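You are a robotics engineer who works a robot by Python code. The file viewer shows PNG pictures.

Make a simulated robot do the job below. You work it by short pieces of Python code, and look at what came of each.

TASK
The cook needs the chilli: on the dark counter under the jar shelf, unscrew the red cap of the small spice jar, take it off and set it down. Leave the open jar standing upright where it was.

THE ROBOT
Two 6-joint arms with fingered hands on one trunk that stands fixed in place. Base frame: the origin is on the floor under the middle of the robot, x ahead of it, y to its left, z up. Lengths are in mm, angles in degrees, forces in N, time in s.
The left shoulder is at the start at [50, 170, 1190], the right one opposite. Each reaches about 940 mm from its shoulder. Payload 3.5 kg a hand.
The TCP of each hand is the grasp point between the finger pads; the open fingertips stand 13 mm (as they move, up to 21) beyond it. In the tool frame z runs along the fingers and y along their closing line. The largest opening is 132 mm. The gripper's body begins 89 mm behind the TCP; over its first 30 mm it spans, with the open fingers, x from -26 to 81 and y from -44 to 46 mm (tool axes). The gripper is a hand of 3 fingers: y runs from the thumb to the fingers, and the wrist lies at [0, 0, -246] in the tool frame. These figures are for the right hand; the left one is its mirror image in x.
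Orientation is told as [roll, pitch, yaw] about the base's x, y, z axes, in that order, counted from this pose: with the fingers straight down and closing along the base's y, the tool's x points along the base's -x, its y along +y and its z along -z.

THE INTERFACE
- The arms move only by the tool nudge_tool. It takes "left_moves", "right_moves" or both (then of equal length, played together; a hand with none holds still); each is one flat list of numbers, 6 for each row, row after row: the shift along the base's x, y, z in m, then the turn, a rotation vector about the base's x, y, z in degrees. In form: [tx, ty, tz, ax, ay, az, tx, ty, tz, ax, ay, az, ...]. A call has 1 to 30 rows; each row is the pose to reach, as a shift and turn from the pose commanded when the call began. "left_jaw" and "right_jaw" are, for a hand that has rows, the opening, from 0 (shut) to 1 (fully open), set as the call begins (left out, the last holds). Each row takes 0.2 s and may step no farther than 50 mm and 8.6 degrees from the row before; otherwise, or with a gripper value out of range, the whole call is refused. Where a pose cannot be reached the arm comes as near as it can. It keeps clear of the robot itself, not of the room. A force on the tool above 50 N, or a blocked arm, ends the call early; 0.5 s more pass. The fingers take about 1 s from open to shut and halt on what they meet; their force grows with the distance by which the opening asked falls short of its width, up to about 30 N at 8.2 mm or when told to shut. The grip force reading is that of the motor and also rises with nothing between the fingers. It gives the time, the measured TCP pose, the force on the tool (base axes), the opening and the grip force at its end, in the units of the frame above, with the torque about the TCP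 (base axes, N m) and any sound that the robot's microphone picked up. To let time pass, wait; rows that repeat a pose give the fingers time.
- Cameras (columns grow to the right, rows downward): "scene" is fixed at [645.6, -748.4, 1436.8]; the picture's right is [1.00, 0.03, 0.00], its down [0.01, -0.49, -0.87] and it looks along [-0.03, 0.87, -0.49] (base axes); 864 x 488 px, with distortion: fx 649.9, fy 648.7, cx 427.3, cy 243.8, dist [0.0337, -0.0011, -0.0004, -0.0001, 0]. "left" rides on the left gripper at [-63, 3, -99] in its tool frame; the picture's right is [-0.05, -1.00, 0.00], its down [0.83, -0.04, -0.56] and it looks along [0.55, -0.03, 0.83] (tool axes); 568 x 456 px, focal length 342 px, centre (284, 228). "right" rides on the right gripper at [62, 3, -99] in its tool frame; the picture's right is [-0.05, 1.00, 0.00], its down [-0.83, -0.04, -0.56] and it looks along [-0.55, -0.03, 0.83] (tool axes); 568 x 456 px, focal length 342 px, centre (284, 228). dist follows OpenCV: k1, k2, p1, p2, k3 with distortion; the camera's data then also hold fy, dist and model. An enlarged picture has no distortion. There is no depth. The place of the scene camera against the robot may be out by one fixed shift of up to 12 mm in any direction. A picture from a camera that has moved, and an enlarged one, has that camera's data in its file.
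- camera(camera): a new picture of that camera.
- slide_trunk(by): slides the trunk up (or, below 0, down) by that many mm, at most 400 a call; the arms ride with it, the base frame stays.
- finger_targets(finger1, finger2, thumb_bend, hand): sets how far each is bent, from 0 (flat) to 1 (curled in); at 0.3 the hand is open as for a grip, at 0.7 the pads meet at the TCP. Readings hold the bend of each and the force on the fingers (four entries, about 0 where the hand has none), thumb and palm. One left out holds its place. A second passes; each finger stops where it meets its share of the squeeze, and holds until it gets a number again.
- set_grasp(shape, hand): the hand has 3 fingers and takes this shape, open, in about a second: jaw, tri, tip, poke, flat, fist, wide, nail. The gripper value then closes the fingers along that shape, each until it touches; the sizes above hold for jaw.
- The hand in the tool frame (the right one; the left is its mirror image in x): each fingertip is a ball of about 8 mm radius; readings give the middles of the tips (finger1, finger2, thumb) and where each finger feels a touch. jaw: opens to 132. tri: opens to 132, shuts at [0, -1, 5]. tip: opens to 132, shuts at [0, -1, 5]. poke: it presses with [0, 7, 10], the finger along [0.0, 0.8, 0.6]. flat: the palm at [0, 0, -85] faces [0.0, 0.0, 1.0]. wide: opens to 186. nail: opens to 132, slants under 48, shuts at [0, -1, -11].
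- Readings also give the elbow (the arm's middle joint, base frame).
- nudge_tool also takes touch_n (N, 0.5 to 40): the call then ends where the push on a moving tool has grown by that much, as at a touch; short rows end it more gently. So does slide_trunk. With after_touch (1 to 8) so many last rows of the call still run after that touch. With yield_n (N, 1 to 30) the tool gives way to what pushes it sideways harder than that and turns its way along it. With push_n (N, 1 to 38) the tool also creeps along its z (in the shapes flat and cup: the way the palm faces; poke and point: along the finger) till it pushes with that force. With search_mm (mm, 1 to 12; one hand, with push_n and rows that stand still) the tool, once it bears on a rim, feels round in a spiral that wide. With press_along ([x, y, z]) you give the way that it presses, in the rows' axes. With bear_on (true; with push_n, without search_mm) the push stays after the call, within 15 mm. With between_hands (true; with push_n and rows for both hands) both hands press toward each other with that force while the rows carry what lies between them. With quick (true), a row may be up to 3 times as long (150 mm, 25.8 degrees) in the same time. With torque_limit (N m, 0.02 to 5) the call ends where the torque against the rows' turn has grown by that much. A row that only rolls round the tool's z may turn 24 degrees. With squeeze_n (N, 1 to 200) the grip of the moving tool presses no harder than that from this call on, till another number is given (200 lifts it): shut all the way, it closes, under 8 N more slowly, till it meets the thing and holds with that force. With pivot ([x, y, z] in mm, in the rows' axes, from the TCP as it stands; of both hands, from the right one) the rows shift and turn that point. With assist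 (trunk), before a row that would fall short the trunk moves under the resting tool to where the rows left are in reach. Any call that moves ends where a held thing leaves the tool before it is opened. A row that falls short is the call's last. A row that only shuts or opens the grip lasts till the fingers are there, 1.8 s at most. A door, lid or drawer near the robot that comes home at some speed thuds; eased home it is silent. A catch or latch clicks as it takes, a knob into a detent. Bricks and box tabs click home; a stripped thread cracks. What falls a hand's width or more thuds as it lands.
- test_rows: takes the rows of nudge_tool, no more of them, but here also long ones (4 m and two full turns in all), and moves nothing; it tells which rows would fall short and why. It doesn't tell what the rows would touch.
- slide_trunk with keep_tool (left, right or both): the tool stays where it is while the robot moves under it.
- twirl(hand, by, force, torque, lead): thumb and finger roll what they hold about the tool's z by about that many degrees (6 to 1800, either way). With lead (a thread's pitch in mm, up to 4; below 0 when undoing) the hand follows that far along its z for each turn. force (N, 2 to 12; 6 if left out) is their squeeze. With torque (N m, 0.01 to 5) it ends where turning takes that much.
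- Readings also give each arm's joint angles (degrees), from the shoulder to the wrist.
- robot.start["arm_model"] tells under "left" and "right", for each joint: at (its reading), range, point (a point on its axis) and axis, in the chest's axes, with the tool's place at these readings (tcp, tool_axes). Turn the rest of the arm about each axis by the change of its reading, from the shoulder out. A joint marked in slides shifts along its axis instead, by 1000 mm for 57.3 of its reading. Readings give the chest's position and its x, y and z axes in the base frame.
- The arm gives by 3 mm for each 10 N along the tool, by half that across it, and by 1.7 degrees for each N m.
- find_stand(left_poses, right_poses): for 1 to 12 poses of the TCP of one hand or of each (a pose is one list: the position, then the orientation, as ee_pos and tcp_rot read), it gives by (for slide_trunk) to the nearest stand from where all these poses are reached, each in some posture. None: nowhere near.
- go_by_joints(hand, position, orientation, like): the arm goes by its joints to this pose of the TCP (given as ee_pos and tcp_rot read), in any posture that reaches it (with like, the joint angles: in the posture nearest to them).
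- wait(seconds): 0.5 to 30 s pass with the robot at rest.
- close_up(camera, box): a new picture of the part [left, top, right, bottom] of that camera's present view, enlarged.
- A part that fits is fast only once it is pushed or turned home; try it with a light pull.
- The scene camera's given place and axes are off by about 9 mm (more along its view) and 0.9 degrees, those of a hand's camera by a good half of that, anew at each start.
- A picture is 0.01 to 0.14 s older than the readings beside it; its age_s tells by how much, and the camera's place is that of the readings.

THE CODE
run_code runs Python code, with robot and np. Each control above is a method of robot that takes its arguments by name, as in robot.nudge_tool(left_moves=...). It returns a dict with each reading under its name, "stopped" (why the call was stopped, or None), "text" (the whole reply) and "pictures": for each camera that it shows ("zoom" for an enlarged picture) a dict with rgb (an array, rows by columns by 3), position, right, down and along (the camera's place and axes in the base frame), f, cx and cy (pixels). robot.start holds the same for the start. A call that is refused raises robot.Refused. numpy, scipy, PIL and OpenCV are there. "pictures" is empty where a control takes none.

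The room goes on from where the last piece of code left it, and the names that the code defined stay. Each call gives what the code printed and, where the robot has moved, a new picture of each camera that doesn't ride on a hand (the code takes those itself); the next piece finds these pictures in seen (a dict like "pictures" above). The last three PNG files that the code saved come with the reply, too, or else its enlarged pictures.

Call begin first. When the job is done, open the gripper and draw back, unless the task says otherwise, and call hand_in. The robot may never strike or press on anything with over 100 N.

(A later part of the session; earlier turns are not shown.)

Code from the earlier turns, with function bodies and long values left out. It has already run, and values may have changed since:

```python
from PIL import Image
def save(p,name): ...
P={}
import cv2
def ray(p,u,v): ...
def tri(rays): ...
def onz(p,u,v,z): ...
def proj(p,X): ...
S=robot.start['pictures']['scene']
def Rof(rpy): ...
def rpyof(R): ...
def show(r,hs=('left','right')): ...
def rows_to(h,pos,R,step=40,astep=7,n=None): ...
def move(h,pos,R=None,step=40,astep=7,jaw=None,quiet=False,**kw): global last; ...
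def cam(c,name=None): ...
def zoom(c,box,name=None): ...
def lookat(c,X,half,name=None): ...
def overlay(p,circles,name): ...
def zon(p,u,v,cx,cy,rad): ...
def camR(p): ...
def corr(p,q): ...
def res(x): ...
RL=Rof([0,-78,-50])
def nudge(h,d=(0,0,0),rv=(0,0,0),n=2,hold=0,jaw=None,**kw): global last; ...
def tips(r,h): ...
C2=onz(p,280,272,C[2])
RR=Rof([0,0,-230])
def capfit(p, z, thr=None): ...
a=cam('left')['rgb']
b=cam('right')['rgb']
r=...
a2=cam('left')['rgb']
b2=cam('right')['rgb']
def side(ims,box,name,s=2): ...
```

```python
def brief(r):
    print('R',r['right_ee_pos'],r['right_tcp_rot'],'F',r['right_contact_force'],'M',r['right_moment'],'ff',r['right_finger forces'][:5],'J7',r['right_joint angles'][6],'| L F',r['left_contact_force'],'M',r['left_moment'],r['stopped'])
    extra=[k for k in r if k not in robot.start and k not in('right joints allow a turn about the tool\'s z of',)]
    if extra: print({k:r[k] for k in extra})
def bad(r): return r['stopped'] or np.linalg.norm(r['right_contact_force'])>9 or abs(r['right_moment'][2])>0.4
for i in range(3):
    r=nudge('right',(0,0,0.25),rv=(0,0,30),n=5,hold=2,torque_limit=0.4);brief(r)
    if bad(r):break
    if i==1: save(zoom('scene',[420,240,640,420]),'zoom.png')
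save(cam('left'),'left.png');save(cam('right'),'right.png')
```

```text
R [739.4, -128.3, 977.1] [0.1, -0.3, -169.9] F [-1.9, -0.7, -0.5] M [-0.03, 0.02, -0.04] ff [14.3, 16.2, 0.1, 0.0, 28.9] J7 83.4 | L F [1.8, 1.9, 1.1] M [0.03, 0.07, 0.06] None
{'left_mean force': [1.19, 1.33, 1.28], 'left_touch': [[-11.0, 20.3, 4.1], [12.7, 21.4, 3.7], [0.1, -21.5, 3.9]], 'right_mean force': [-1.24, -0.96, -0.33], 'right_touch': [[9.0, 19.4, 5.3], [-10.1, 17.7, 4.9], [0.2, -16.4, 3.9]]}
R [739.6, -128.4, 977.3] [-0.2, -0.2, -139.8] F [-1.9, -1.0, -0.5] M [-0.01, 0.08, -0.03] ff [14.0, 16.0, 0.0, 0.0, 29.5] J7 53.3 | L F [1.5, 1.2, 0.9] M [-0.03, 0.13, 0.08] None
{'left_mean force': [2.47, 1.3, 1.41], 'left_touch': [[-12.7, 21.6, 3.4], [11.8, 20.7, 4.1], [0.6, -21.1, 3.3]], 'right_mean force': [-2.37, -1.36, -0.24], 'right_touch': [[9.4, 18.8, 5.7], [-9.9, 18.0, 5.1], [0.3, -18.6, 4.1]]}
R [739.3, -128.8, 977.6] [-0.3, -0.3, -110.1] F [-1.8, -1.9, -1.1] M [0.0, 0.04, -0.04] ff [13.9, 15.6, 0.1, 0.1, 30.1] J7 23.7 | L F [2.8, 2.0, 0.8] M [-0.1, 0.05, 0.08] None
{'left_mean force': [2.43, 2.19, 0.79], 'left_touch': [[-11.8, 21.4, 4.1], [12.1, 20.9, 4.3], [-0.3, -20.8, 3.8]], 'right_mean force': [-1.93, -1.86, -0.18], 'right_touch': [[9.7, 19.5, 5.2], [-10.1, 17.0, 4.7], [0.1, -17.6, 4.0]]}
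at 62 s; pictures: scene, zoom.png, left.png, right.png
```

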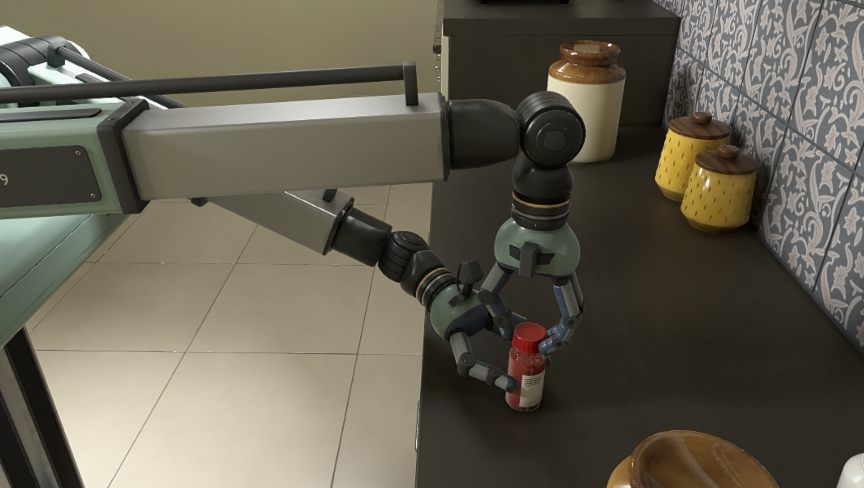

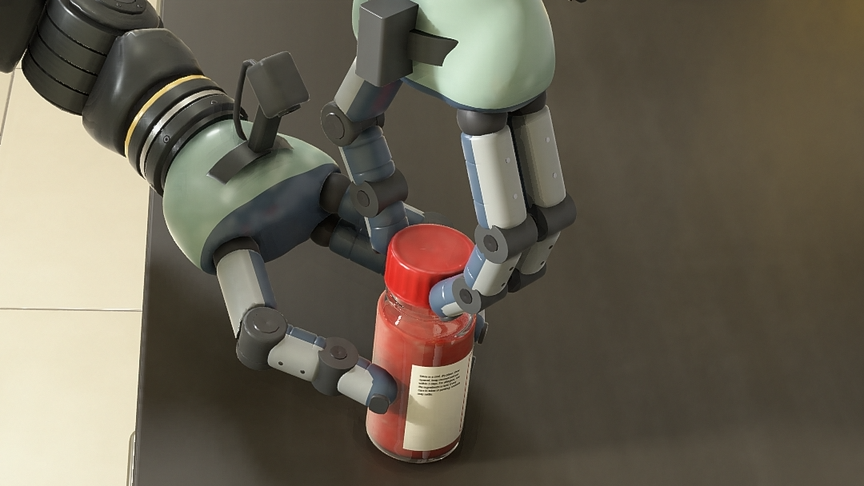

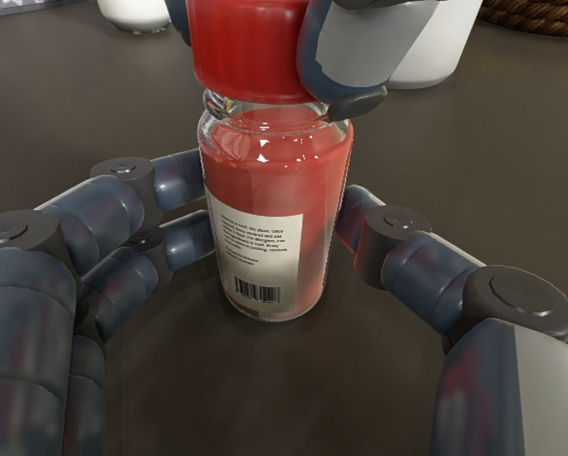

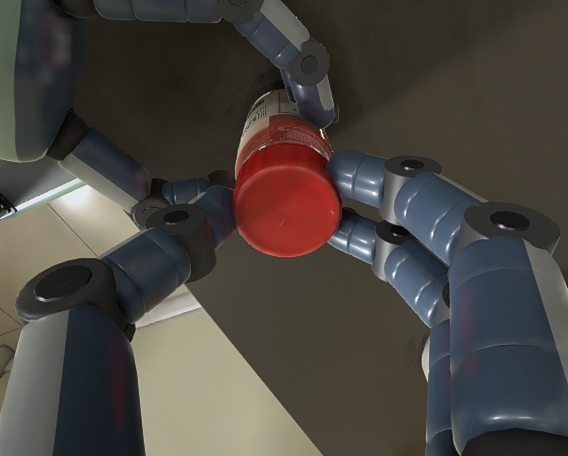

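```python
def brief(r):
    print('R',r['right_ee_pos'],r['right_tcp_rot'],'F',r.get('right_mean force',r['right_contact_force']),'M',r['right_moment'],'J7',r['right_joint angles'][6],'| L F',r.get('left_mean force',r['left_contact_force']),r['stopped'],[ (k,r[k]) for k in r if 'sound' in k or 'hear' in k])
for i in range(6):
    r=nudge('right',(0,0,0.27),rv=(0,0,30),n=5,hold=2,torque_limit=0.4);brief(r)
    if bad(r):break
save(cam('left'),'left.png');save(zoom('scene',[470,290,590,420]),'zoom.png')
```

```text
R [739.4, -128.4, 979.3] [-0.4, -0.2, -79.8] F [-2.11, -3.02, -0.2] M [-0.04, 0.06, -0.03] J7 -6.6 | L F [2.47, 2.27, 0.82] None []
R [739.4, -128.4, 979.8] [-0.2, 0.1, -49.8] F [-1.81, -2.75, 0.21] M [-0.05, 0.06, -0.05] J7 -36.6 | L F [1.13, 3.15, 1.27] None []
R [739.3, -128.5, 980.0] [-0.3, 0.0, -19.6] F [-0.53, -2.95, -1.38] M [-0.12, -0.02, -0.03] J7 -66.7 | L F [0.75, 2.82, 1.98] None []
R [739.4, -127.4, 979.4] [-0.5, 0.0, 10.2] F [0.35, -3.24, -1.37] M [-0.08, -0.06, -0.09] J7 -96.6 | L F [0.08, 3.2, 1.06] None []
R [739.8, -126.8, 980.3] [-0.3, -0.1, 40.0] F [1.18, -2.38, -3.2] M [-0.1, -0.07, -0.02] J7 -126.5 | L F [-0.99, 2.78, 1.17] None []
R [739.4, -127.3, 980.5] [-0.1, -0.1, 70.3] F [1.23, -0.72, -0.22] M [-0.01, 0.02, 0.02] J7 -156.9 | L F [-1.19, 1.02, 0.38] None []
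at 71 s; pictures: scene, left.png, zoom.png
```

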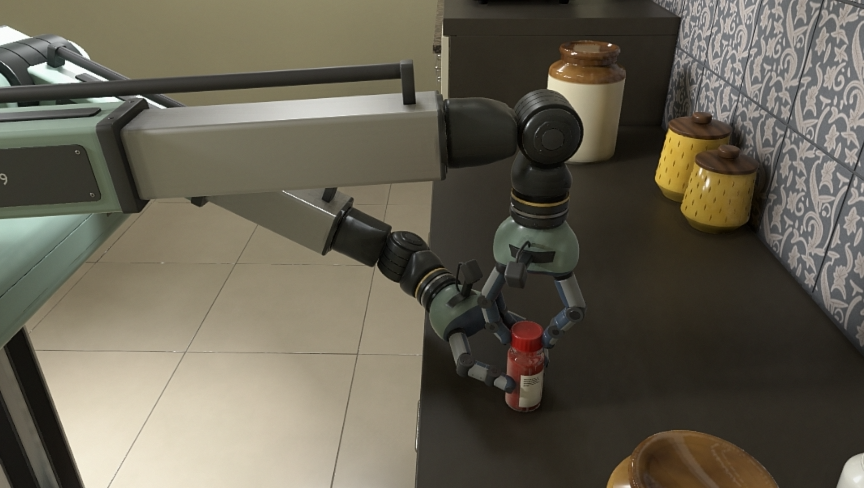

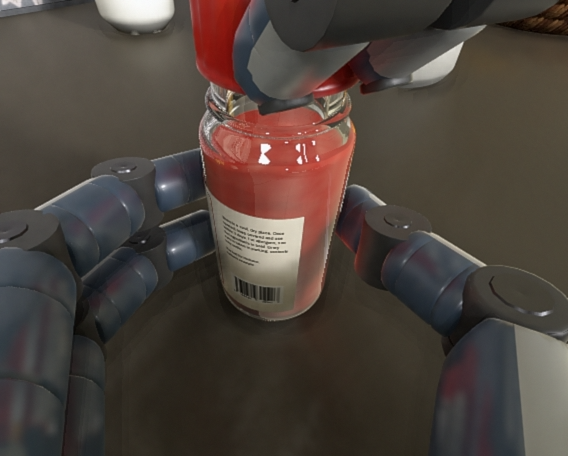

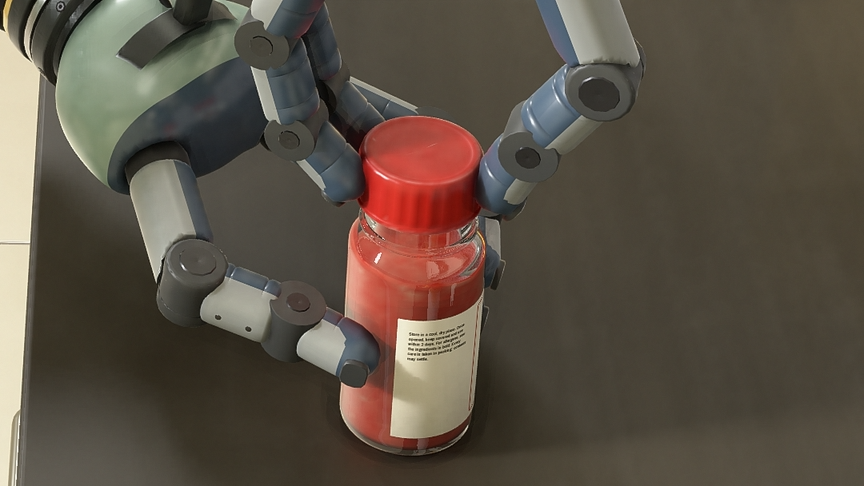

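```python
r=nudge('right',(0,0,5),n=10,hold=2,touch_n=4);brief(r)
save(cam('left'),'left.png');save(zoom('scene',[470,290,590,420]),'zoom.png')
```

```text
R [739.9, -129.0, 984.4] [0.0, -0.2, 70.3] F [0.65, -0.28, 0.04] M [0.0, -0.04, 0.02] J7 -156.8 | L F [-0.28, 0.24, 0.01] None []
at 74 s; pictures: scene, left.png, zoom.png
```

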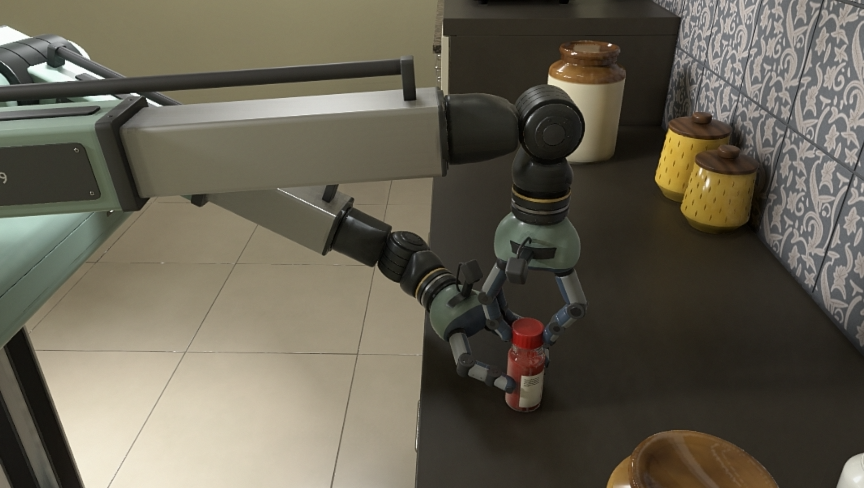

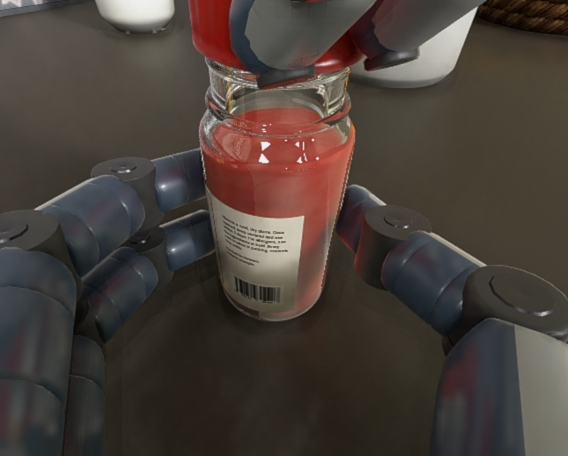

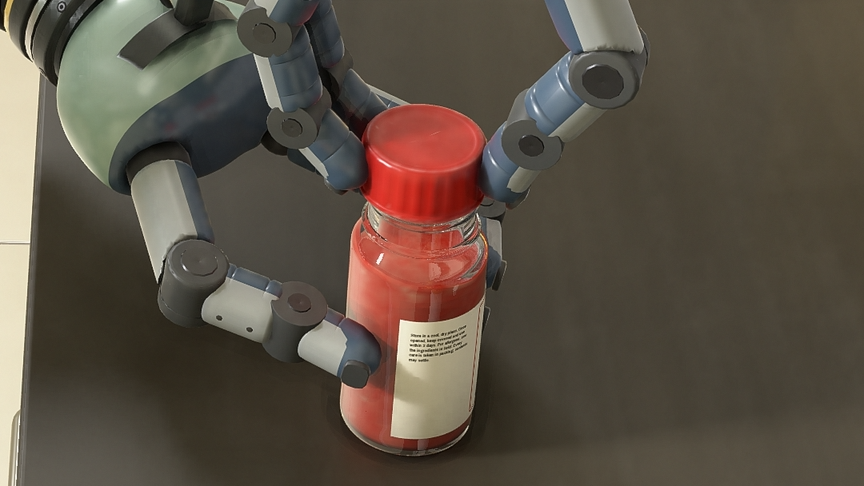

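```python
r=nudge('right',(0,0,14),n=10,hold=1,touch_n=4);brief(r)
if not r['stopped']:
    r=nudge('right',(-4,0,30),n=5,hold=2,touch_n=4);brief(r)
save(cam('left'),'left.png');save(zoom('scene',[450,260,610,420]),'zoom.png');save(cam('right'),'right.png')
print(onz(P['r2'],120,290,950), tri([ray(S,700,470),ray(P['right'],287,360)]))
```

```text
R [739.4, -125.9, 1000.9] [0.0, -0.2, 70.3] F [-1.0, 0.5, 0.4] M [0.03, 0.0, 0.0] J7 -156.6 | L F [0.5, -0.3, 0.0] None []
R [734.9, -127.8, 1030.6] [0.0, -0.2, 70.3] F [-0.37, 0.02, -0.11] M [-0.01, 0.01, -0.04] J7 -156.7 | L F [-0.17, -0.22, -0.04] None []
[ 780.34781098 -280.10909882  950.        ] (array([ 841.29310155, -390.94750378, 1040.57989998]), [3.4, 3.4])
at 78 s; pictures: scene, left.png, zoom.png, right.png
```

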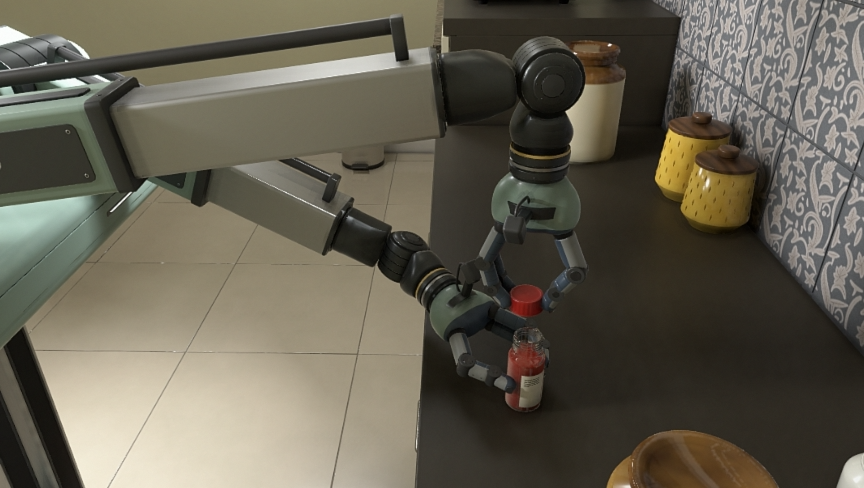

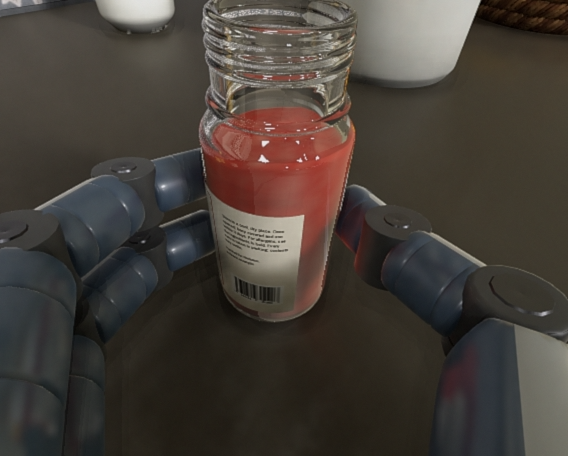

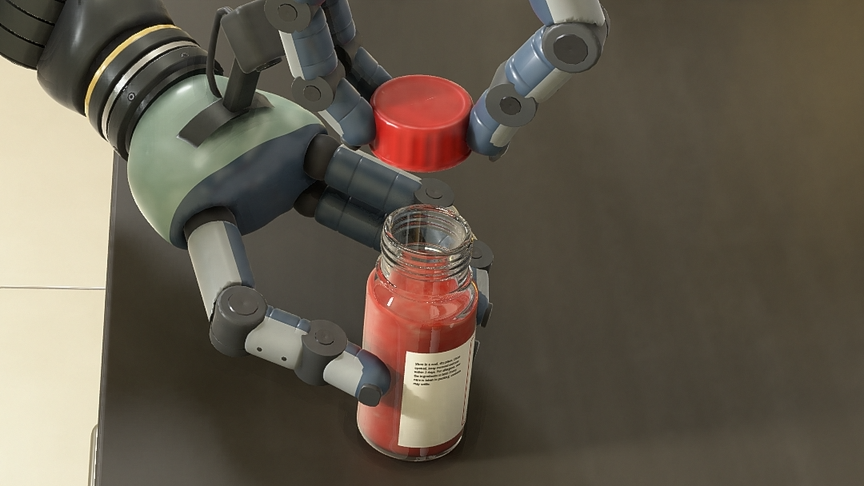

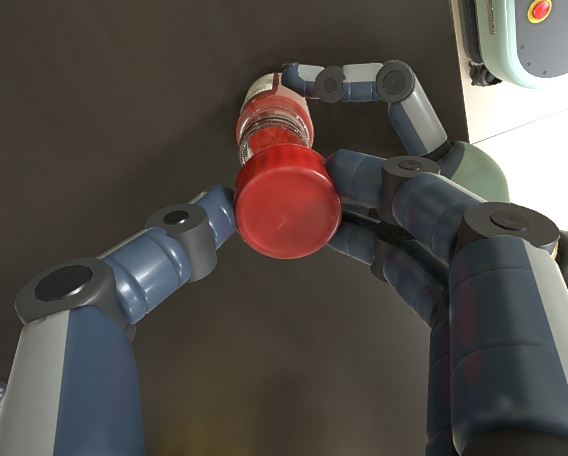

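```python
RR=Rof([0,0,70.3])
r=move('right',[708,-240,1030],RR,step=20)
r=move('right',[708,-240,912],RR,step=15,touch_n=6)
if not r['stopped']:
    r=nudge('right',(0,0,-25),n=25,touch_n=2.5);brief(r)
save(zoom('scene',[420,360,560,488]),'zoom.png');save(cam('right'),'right.png')
```

```text
t 79.4 stopped None
right pos [707.1, -240.2, 1030.3] rot [-0.3, 0.2, 70.3] F [0.3, -0.6, 0.2] M [0.02, 0.02, 0.05] open 30.1 grip 29.6 ff [15.2, 15.5, 0.0, 0.1, 28.6, 0.0] J [6.0, 97.5, 0.0, 14.1, -0.2, -97.3, -166.3]
chest [0.8, 0.1, 1189.5]
t 84.6 stopped None
right pos [705.7, -238.8, 911.6] rot [0.4, -0.1, 70.2] F [0.4, 0.5, 0.3] M [-0.02, 0.01, 0.03] open 29.7 grip 30.0 ff [15.1, 15.2, 0.0, 0.0, 28.4, 0.1] J [6.0, 87.3, 0.0, 13.8, 0.1, -87.6, -166.3]
chest [0.9, 0.2, 1189.5]
R [709.2, -240.1, 891.5] [0.4, 0.0, 70.2] F [-0.9, -0.1, 0.2] M [0.03, 0.02, -0.01] J7 -166.4 | L F [0.4, 0.7, 0.7] stopped in row 23 (right hand): the force on the tool changed by as much as was asked; the commanded pose now lies on the row's line, as far along as the tool got []
at 90 s; pictures: scene, zoom.png, right.png
```

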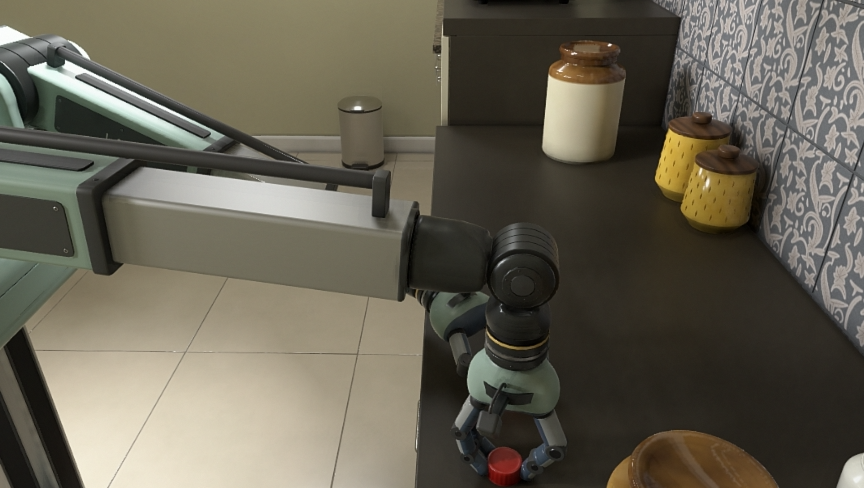

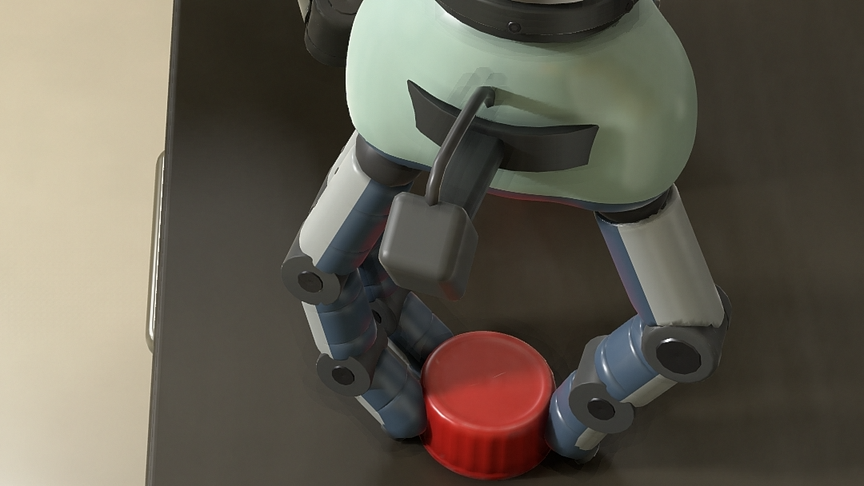

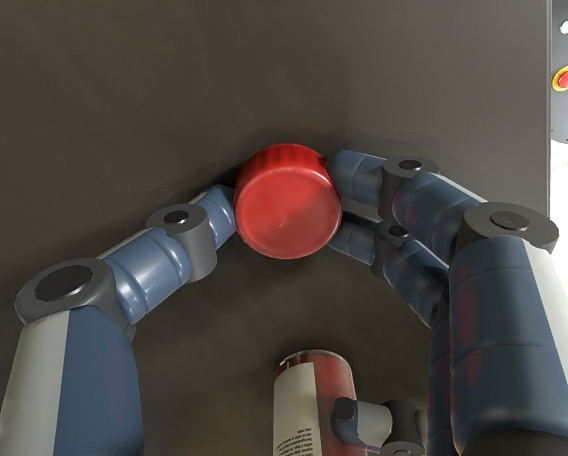

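```python
r=nudge('right',n=1,hold=1,jaw=0.0,squeeze_n=3);brief(r)
r=nudge('right',n=1,hold=3,jaw=0.4);brief(r);print(r['right_opening'],r['right_finger forces'])
r=nudge('right',(0,0,40),n=5);brief(r)
r=nudge('right',(-25,-10,130),n=6);brief(r)
save(cam('right'),'right.png');save(zoom('scene',[420,300,620,488]),'zoom.png')
```

```text
R [708.8, -238.9, 891.9] [0.4, -0.1, 70.2] F [-0.24, 0.26, 0.72] M [-0.02, 0.02, -0.01] J7 -166.3 | L F [-0.54, 0.12, -0.18] None []
R [709.9, -239.8, 891.9] [0.4, -0.1, 70.2] F [-0.03, 0.02, 0.7] M [0.0, 0.0, 0.0] J7 -166.3 | L F [-0.09, -0.24, -0.12] None []
52.7 [0.3, 0.0, 0.0, 0.0, 0.0, 0.0]
R [710.4, -239.7, 930.8] [0.4, -0.1, 70.2] F [0.2, -0.2, -0.6] M [0.0, -0.01, 0.0] J7 -166.3 | L F [0.2, 0.3, 0.3] None []
R [683.9, -249.1, 1064.7] [0.2, 0.0, 70.2] F [0.0, 0.2, 0.4] M [0.04, 0.01, 0.01] J7 -167.3 | L F [0.0, 0.7, -0.3] None []
at 95 s; pictures: scene, right.png, zoom.png
```

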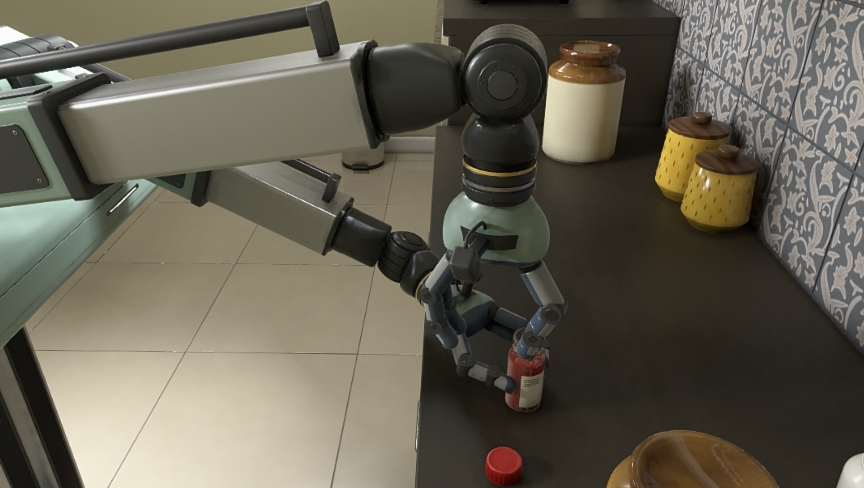

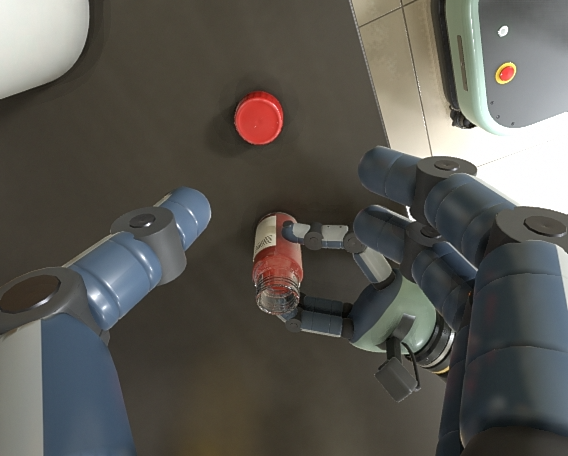

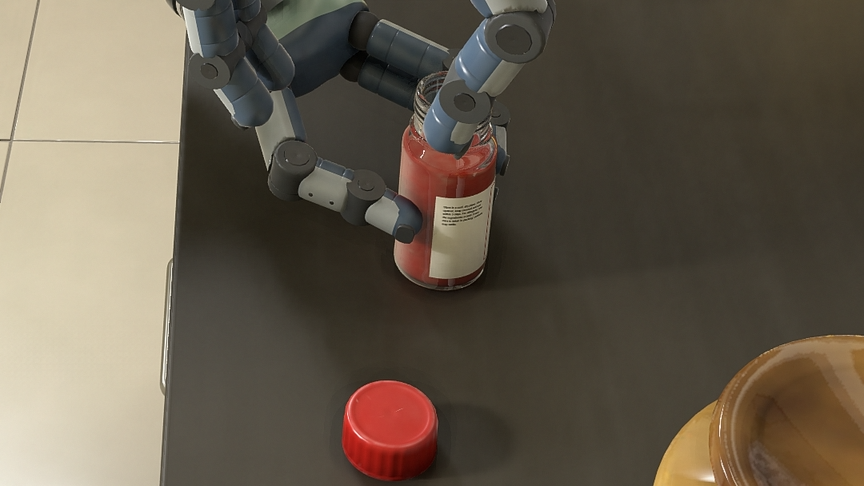

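```python
r=move('right',[560,-330,1170],Rof([0,0,0]),step=20,astep=7,jaw=1.0,squeeze_n=200)
r=nudge('left',n=1,hold=2,jaw=0.0,squeeze_n=3);show(r,('left',))
r=nudge('left',n=1,hold=2,jaw=0.38);show(r,('left',))
r=nudge('left',n=1,hold=2,jaw=0.7);show(r,('left',))
save(cam('left'),'left.png');save(zoom('scene',[420,300,620,488]),'zoom.png')
```

```text
t 98.1 stopped None
right pos [559.1, -328.6, 1167.2] rot [0.2, 0.1, 0.0] F [0.0, 0.5, -0.2] M [0.02, 0.0, -0.02] open 131.2 grip 0.1 ff [0.1, 0.0, 0.0, 0.0, 0.0, 0.0] J [17.4, 112.7, 0.0, 9.1, 0.1, -112.8, -107.3]
chest [0.7, 0.1, 1189.5]
t 99.3 stopped None
left pos [736.1, -125.8, 920.1] rot [-0.9, -77.9, -49.4] F [-0.9, 0.8, -0.2] M [0.0, -0.01, 0.03] open 37.7 grip 3.9 ff [2.7, 2.8, 0.0, 0.1, 5.4, 0.0] J [-11.7, 68.1, 0.0, 9.5, 98.5, -38.1, -20.0]
chest [0.7, 0.1, 1189.5]
t 100.6 stopped None
left pos [736.1, -125.8, 920.2] rot [-1.0, -77.9, -49.2] F [0.5, 0.4, -1.1] M [-0.02, 0.04, -0.03] open 49.4 grip 0.1 ff [0.0, 0.0, 0.0, 0.1, 0.0, 0.0] J [-11.7, 68.1, 0.0, 9.5, 98.5, -38.1, -20.0]
chest [0.6, 0.1, 1189.5]
t 102.2 stopped None
left pos [736.1, -125.8, 920.2] rot [-1.0, -77.9, -49.2] F [0.6, -0.8, 0.2] M [0.04, -0.01, 0.02] open 88.3 grip 0.0 ff [0.0, 0.0, 0.0, 0.0, 0.0, 0.0] J [-11.7, 68.1, 0.0, 9.5, 98.5, -38.1, -20.0]
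chest [0.6, 0.1, 1189.5]
at 102 s; pictures: scene, left.png, zoom.png
```

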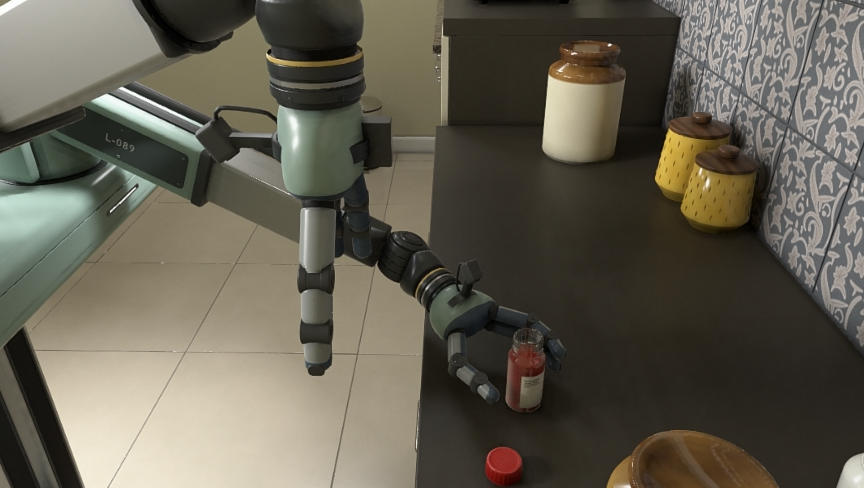

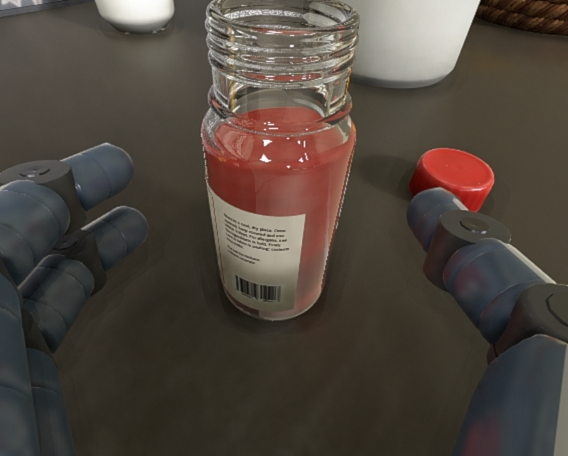

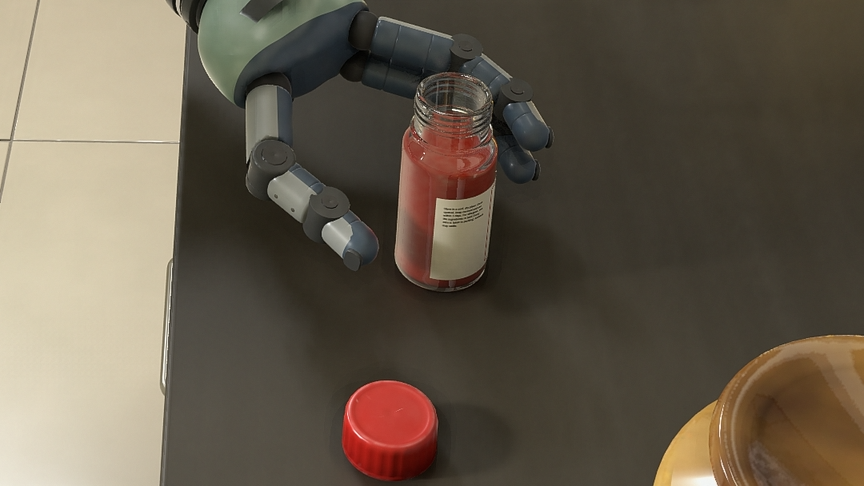

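```python
r=nudge('left',-RL[:,2]*80+np.array([0,0,8]),n=8,touch_n=4);show(r,('left',))
tgt=[650,30,1080]
t=robot.test_rows(left_moves=rows_to('left',tgt,RL,25));print(t['text'])
if 'every row' in t['text'] and not r['stopped']:
    r=move('left',tgt,RL,25,jaw=1.0,squeeze_n=200)
r=robot.wait(seconds=2);last=r
z=zoom('scene',[460,300,600,430])
side([P['z0']['rgb'],z['rgb']],(280,60,560,450),'z1.png',2)
save(cam('left'),'left.png');save(cam('right'),'right.png')
```

```text
t 106.3 stopped None
left pos [686.2, -66.3, 944.5] rot [-0.9, -77.9, -49.2] F [0.2, 0.2, 0.3] M [0.0, -0.01, -0.01] open 88.3 grip 0.0 ff [0.0, 0.1, 0.1, 0.0, 0.0, 0.0] J [-5.9, 68.3, 0.0, 5.8, 95.4, -43.4, -18.7]
chest [0.6, 0.2, 1189.5]
every row is in reach
left fingertips at the last pose, as now bent (base frame): [[696.0, 60.0, 1090.0], [693.0, 63.0, 1066.0], [610.0, -8.0, 1078.0]]
t 108.2 stopped None
left pos [648.6, 32.4, 1079.1] rot [-1.0, -77.8, -49.3] F [-0.5, 0.6, 0.2] M [-0.03, 0.01, 0.0] open 131.7 grip 0.1 ff [0.0, 0.0, 0.0, 0.0, 0.0, 0.1] J [6.1, 82.6, 0.0, 1.8, 80.3, -55.8, -0.5]
chest [0.5, 0.3, 1189.5]
at 110 s; pictures: scene, z1.png, left.png, right.png
```

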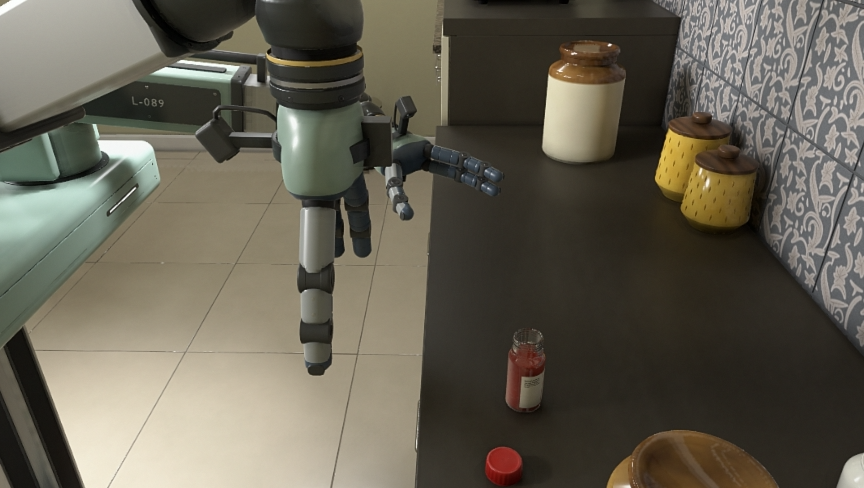

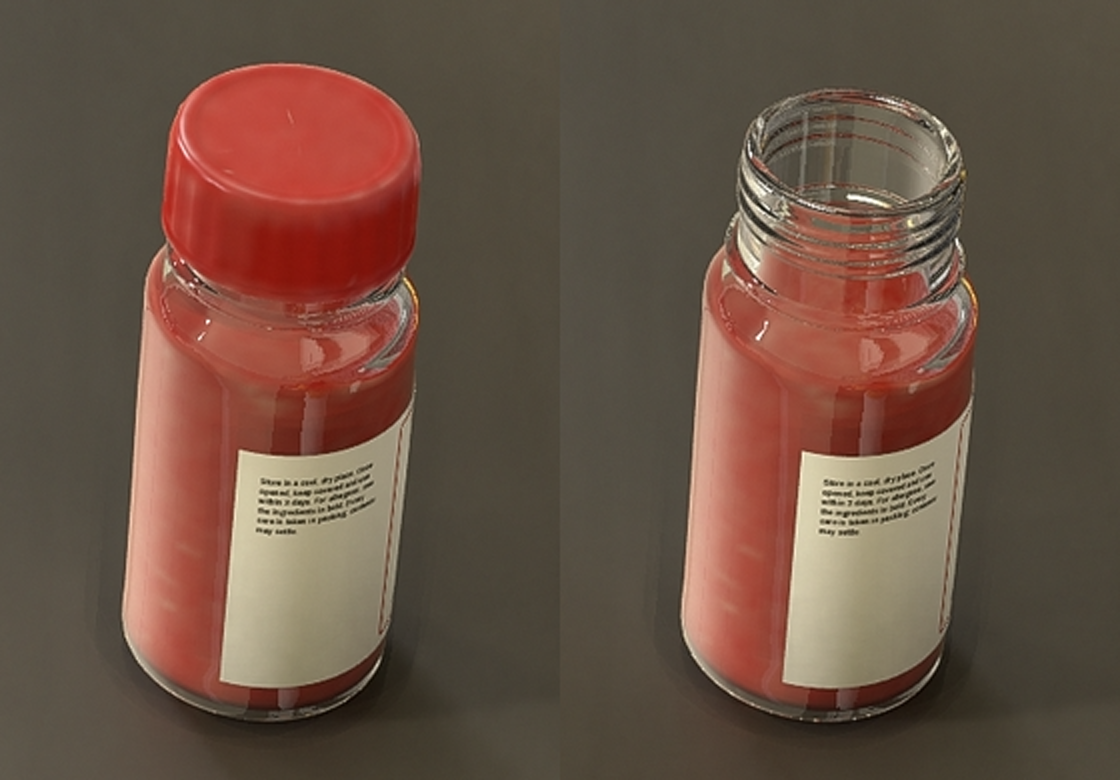

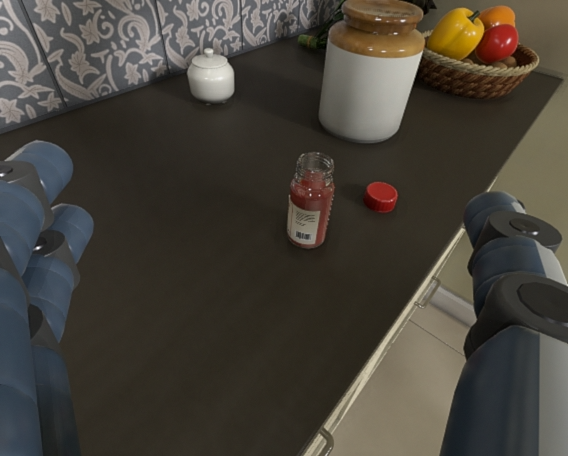

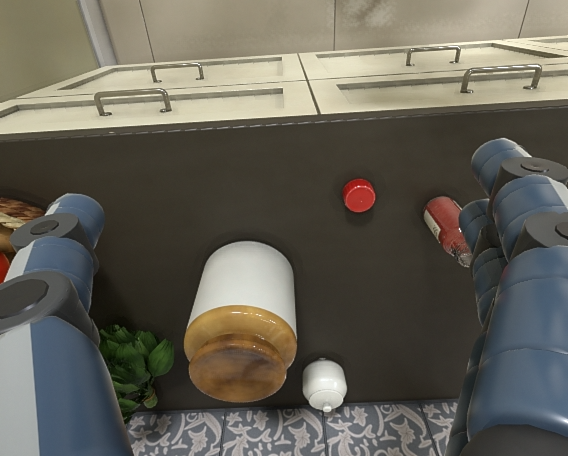

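Request:
hand_in()

```text
Handed in.
```

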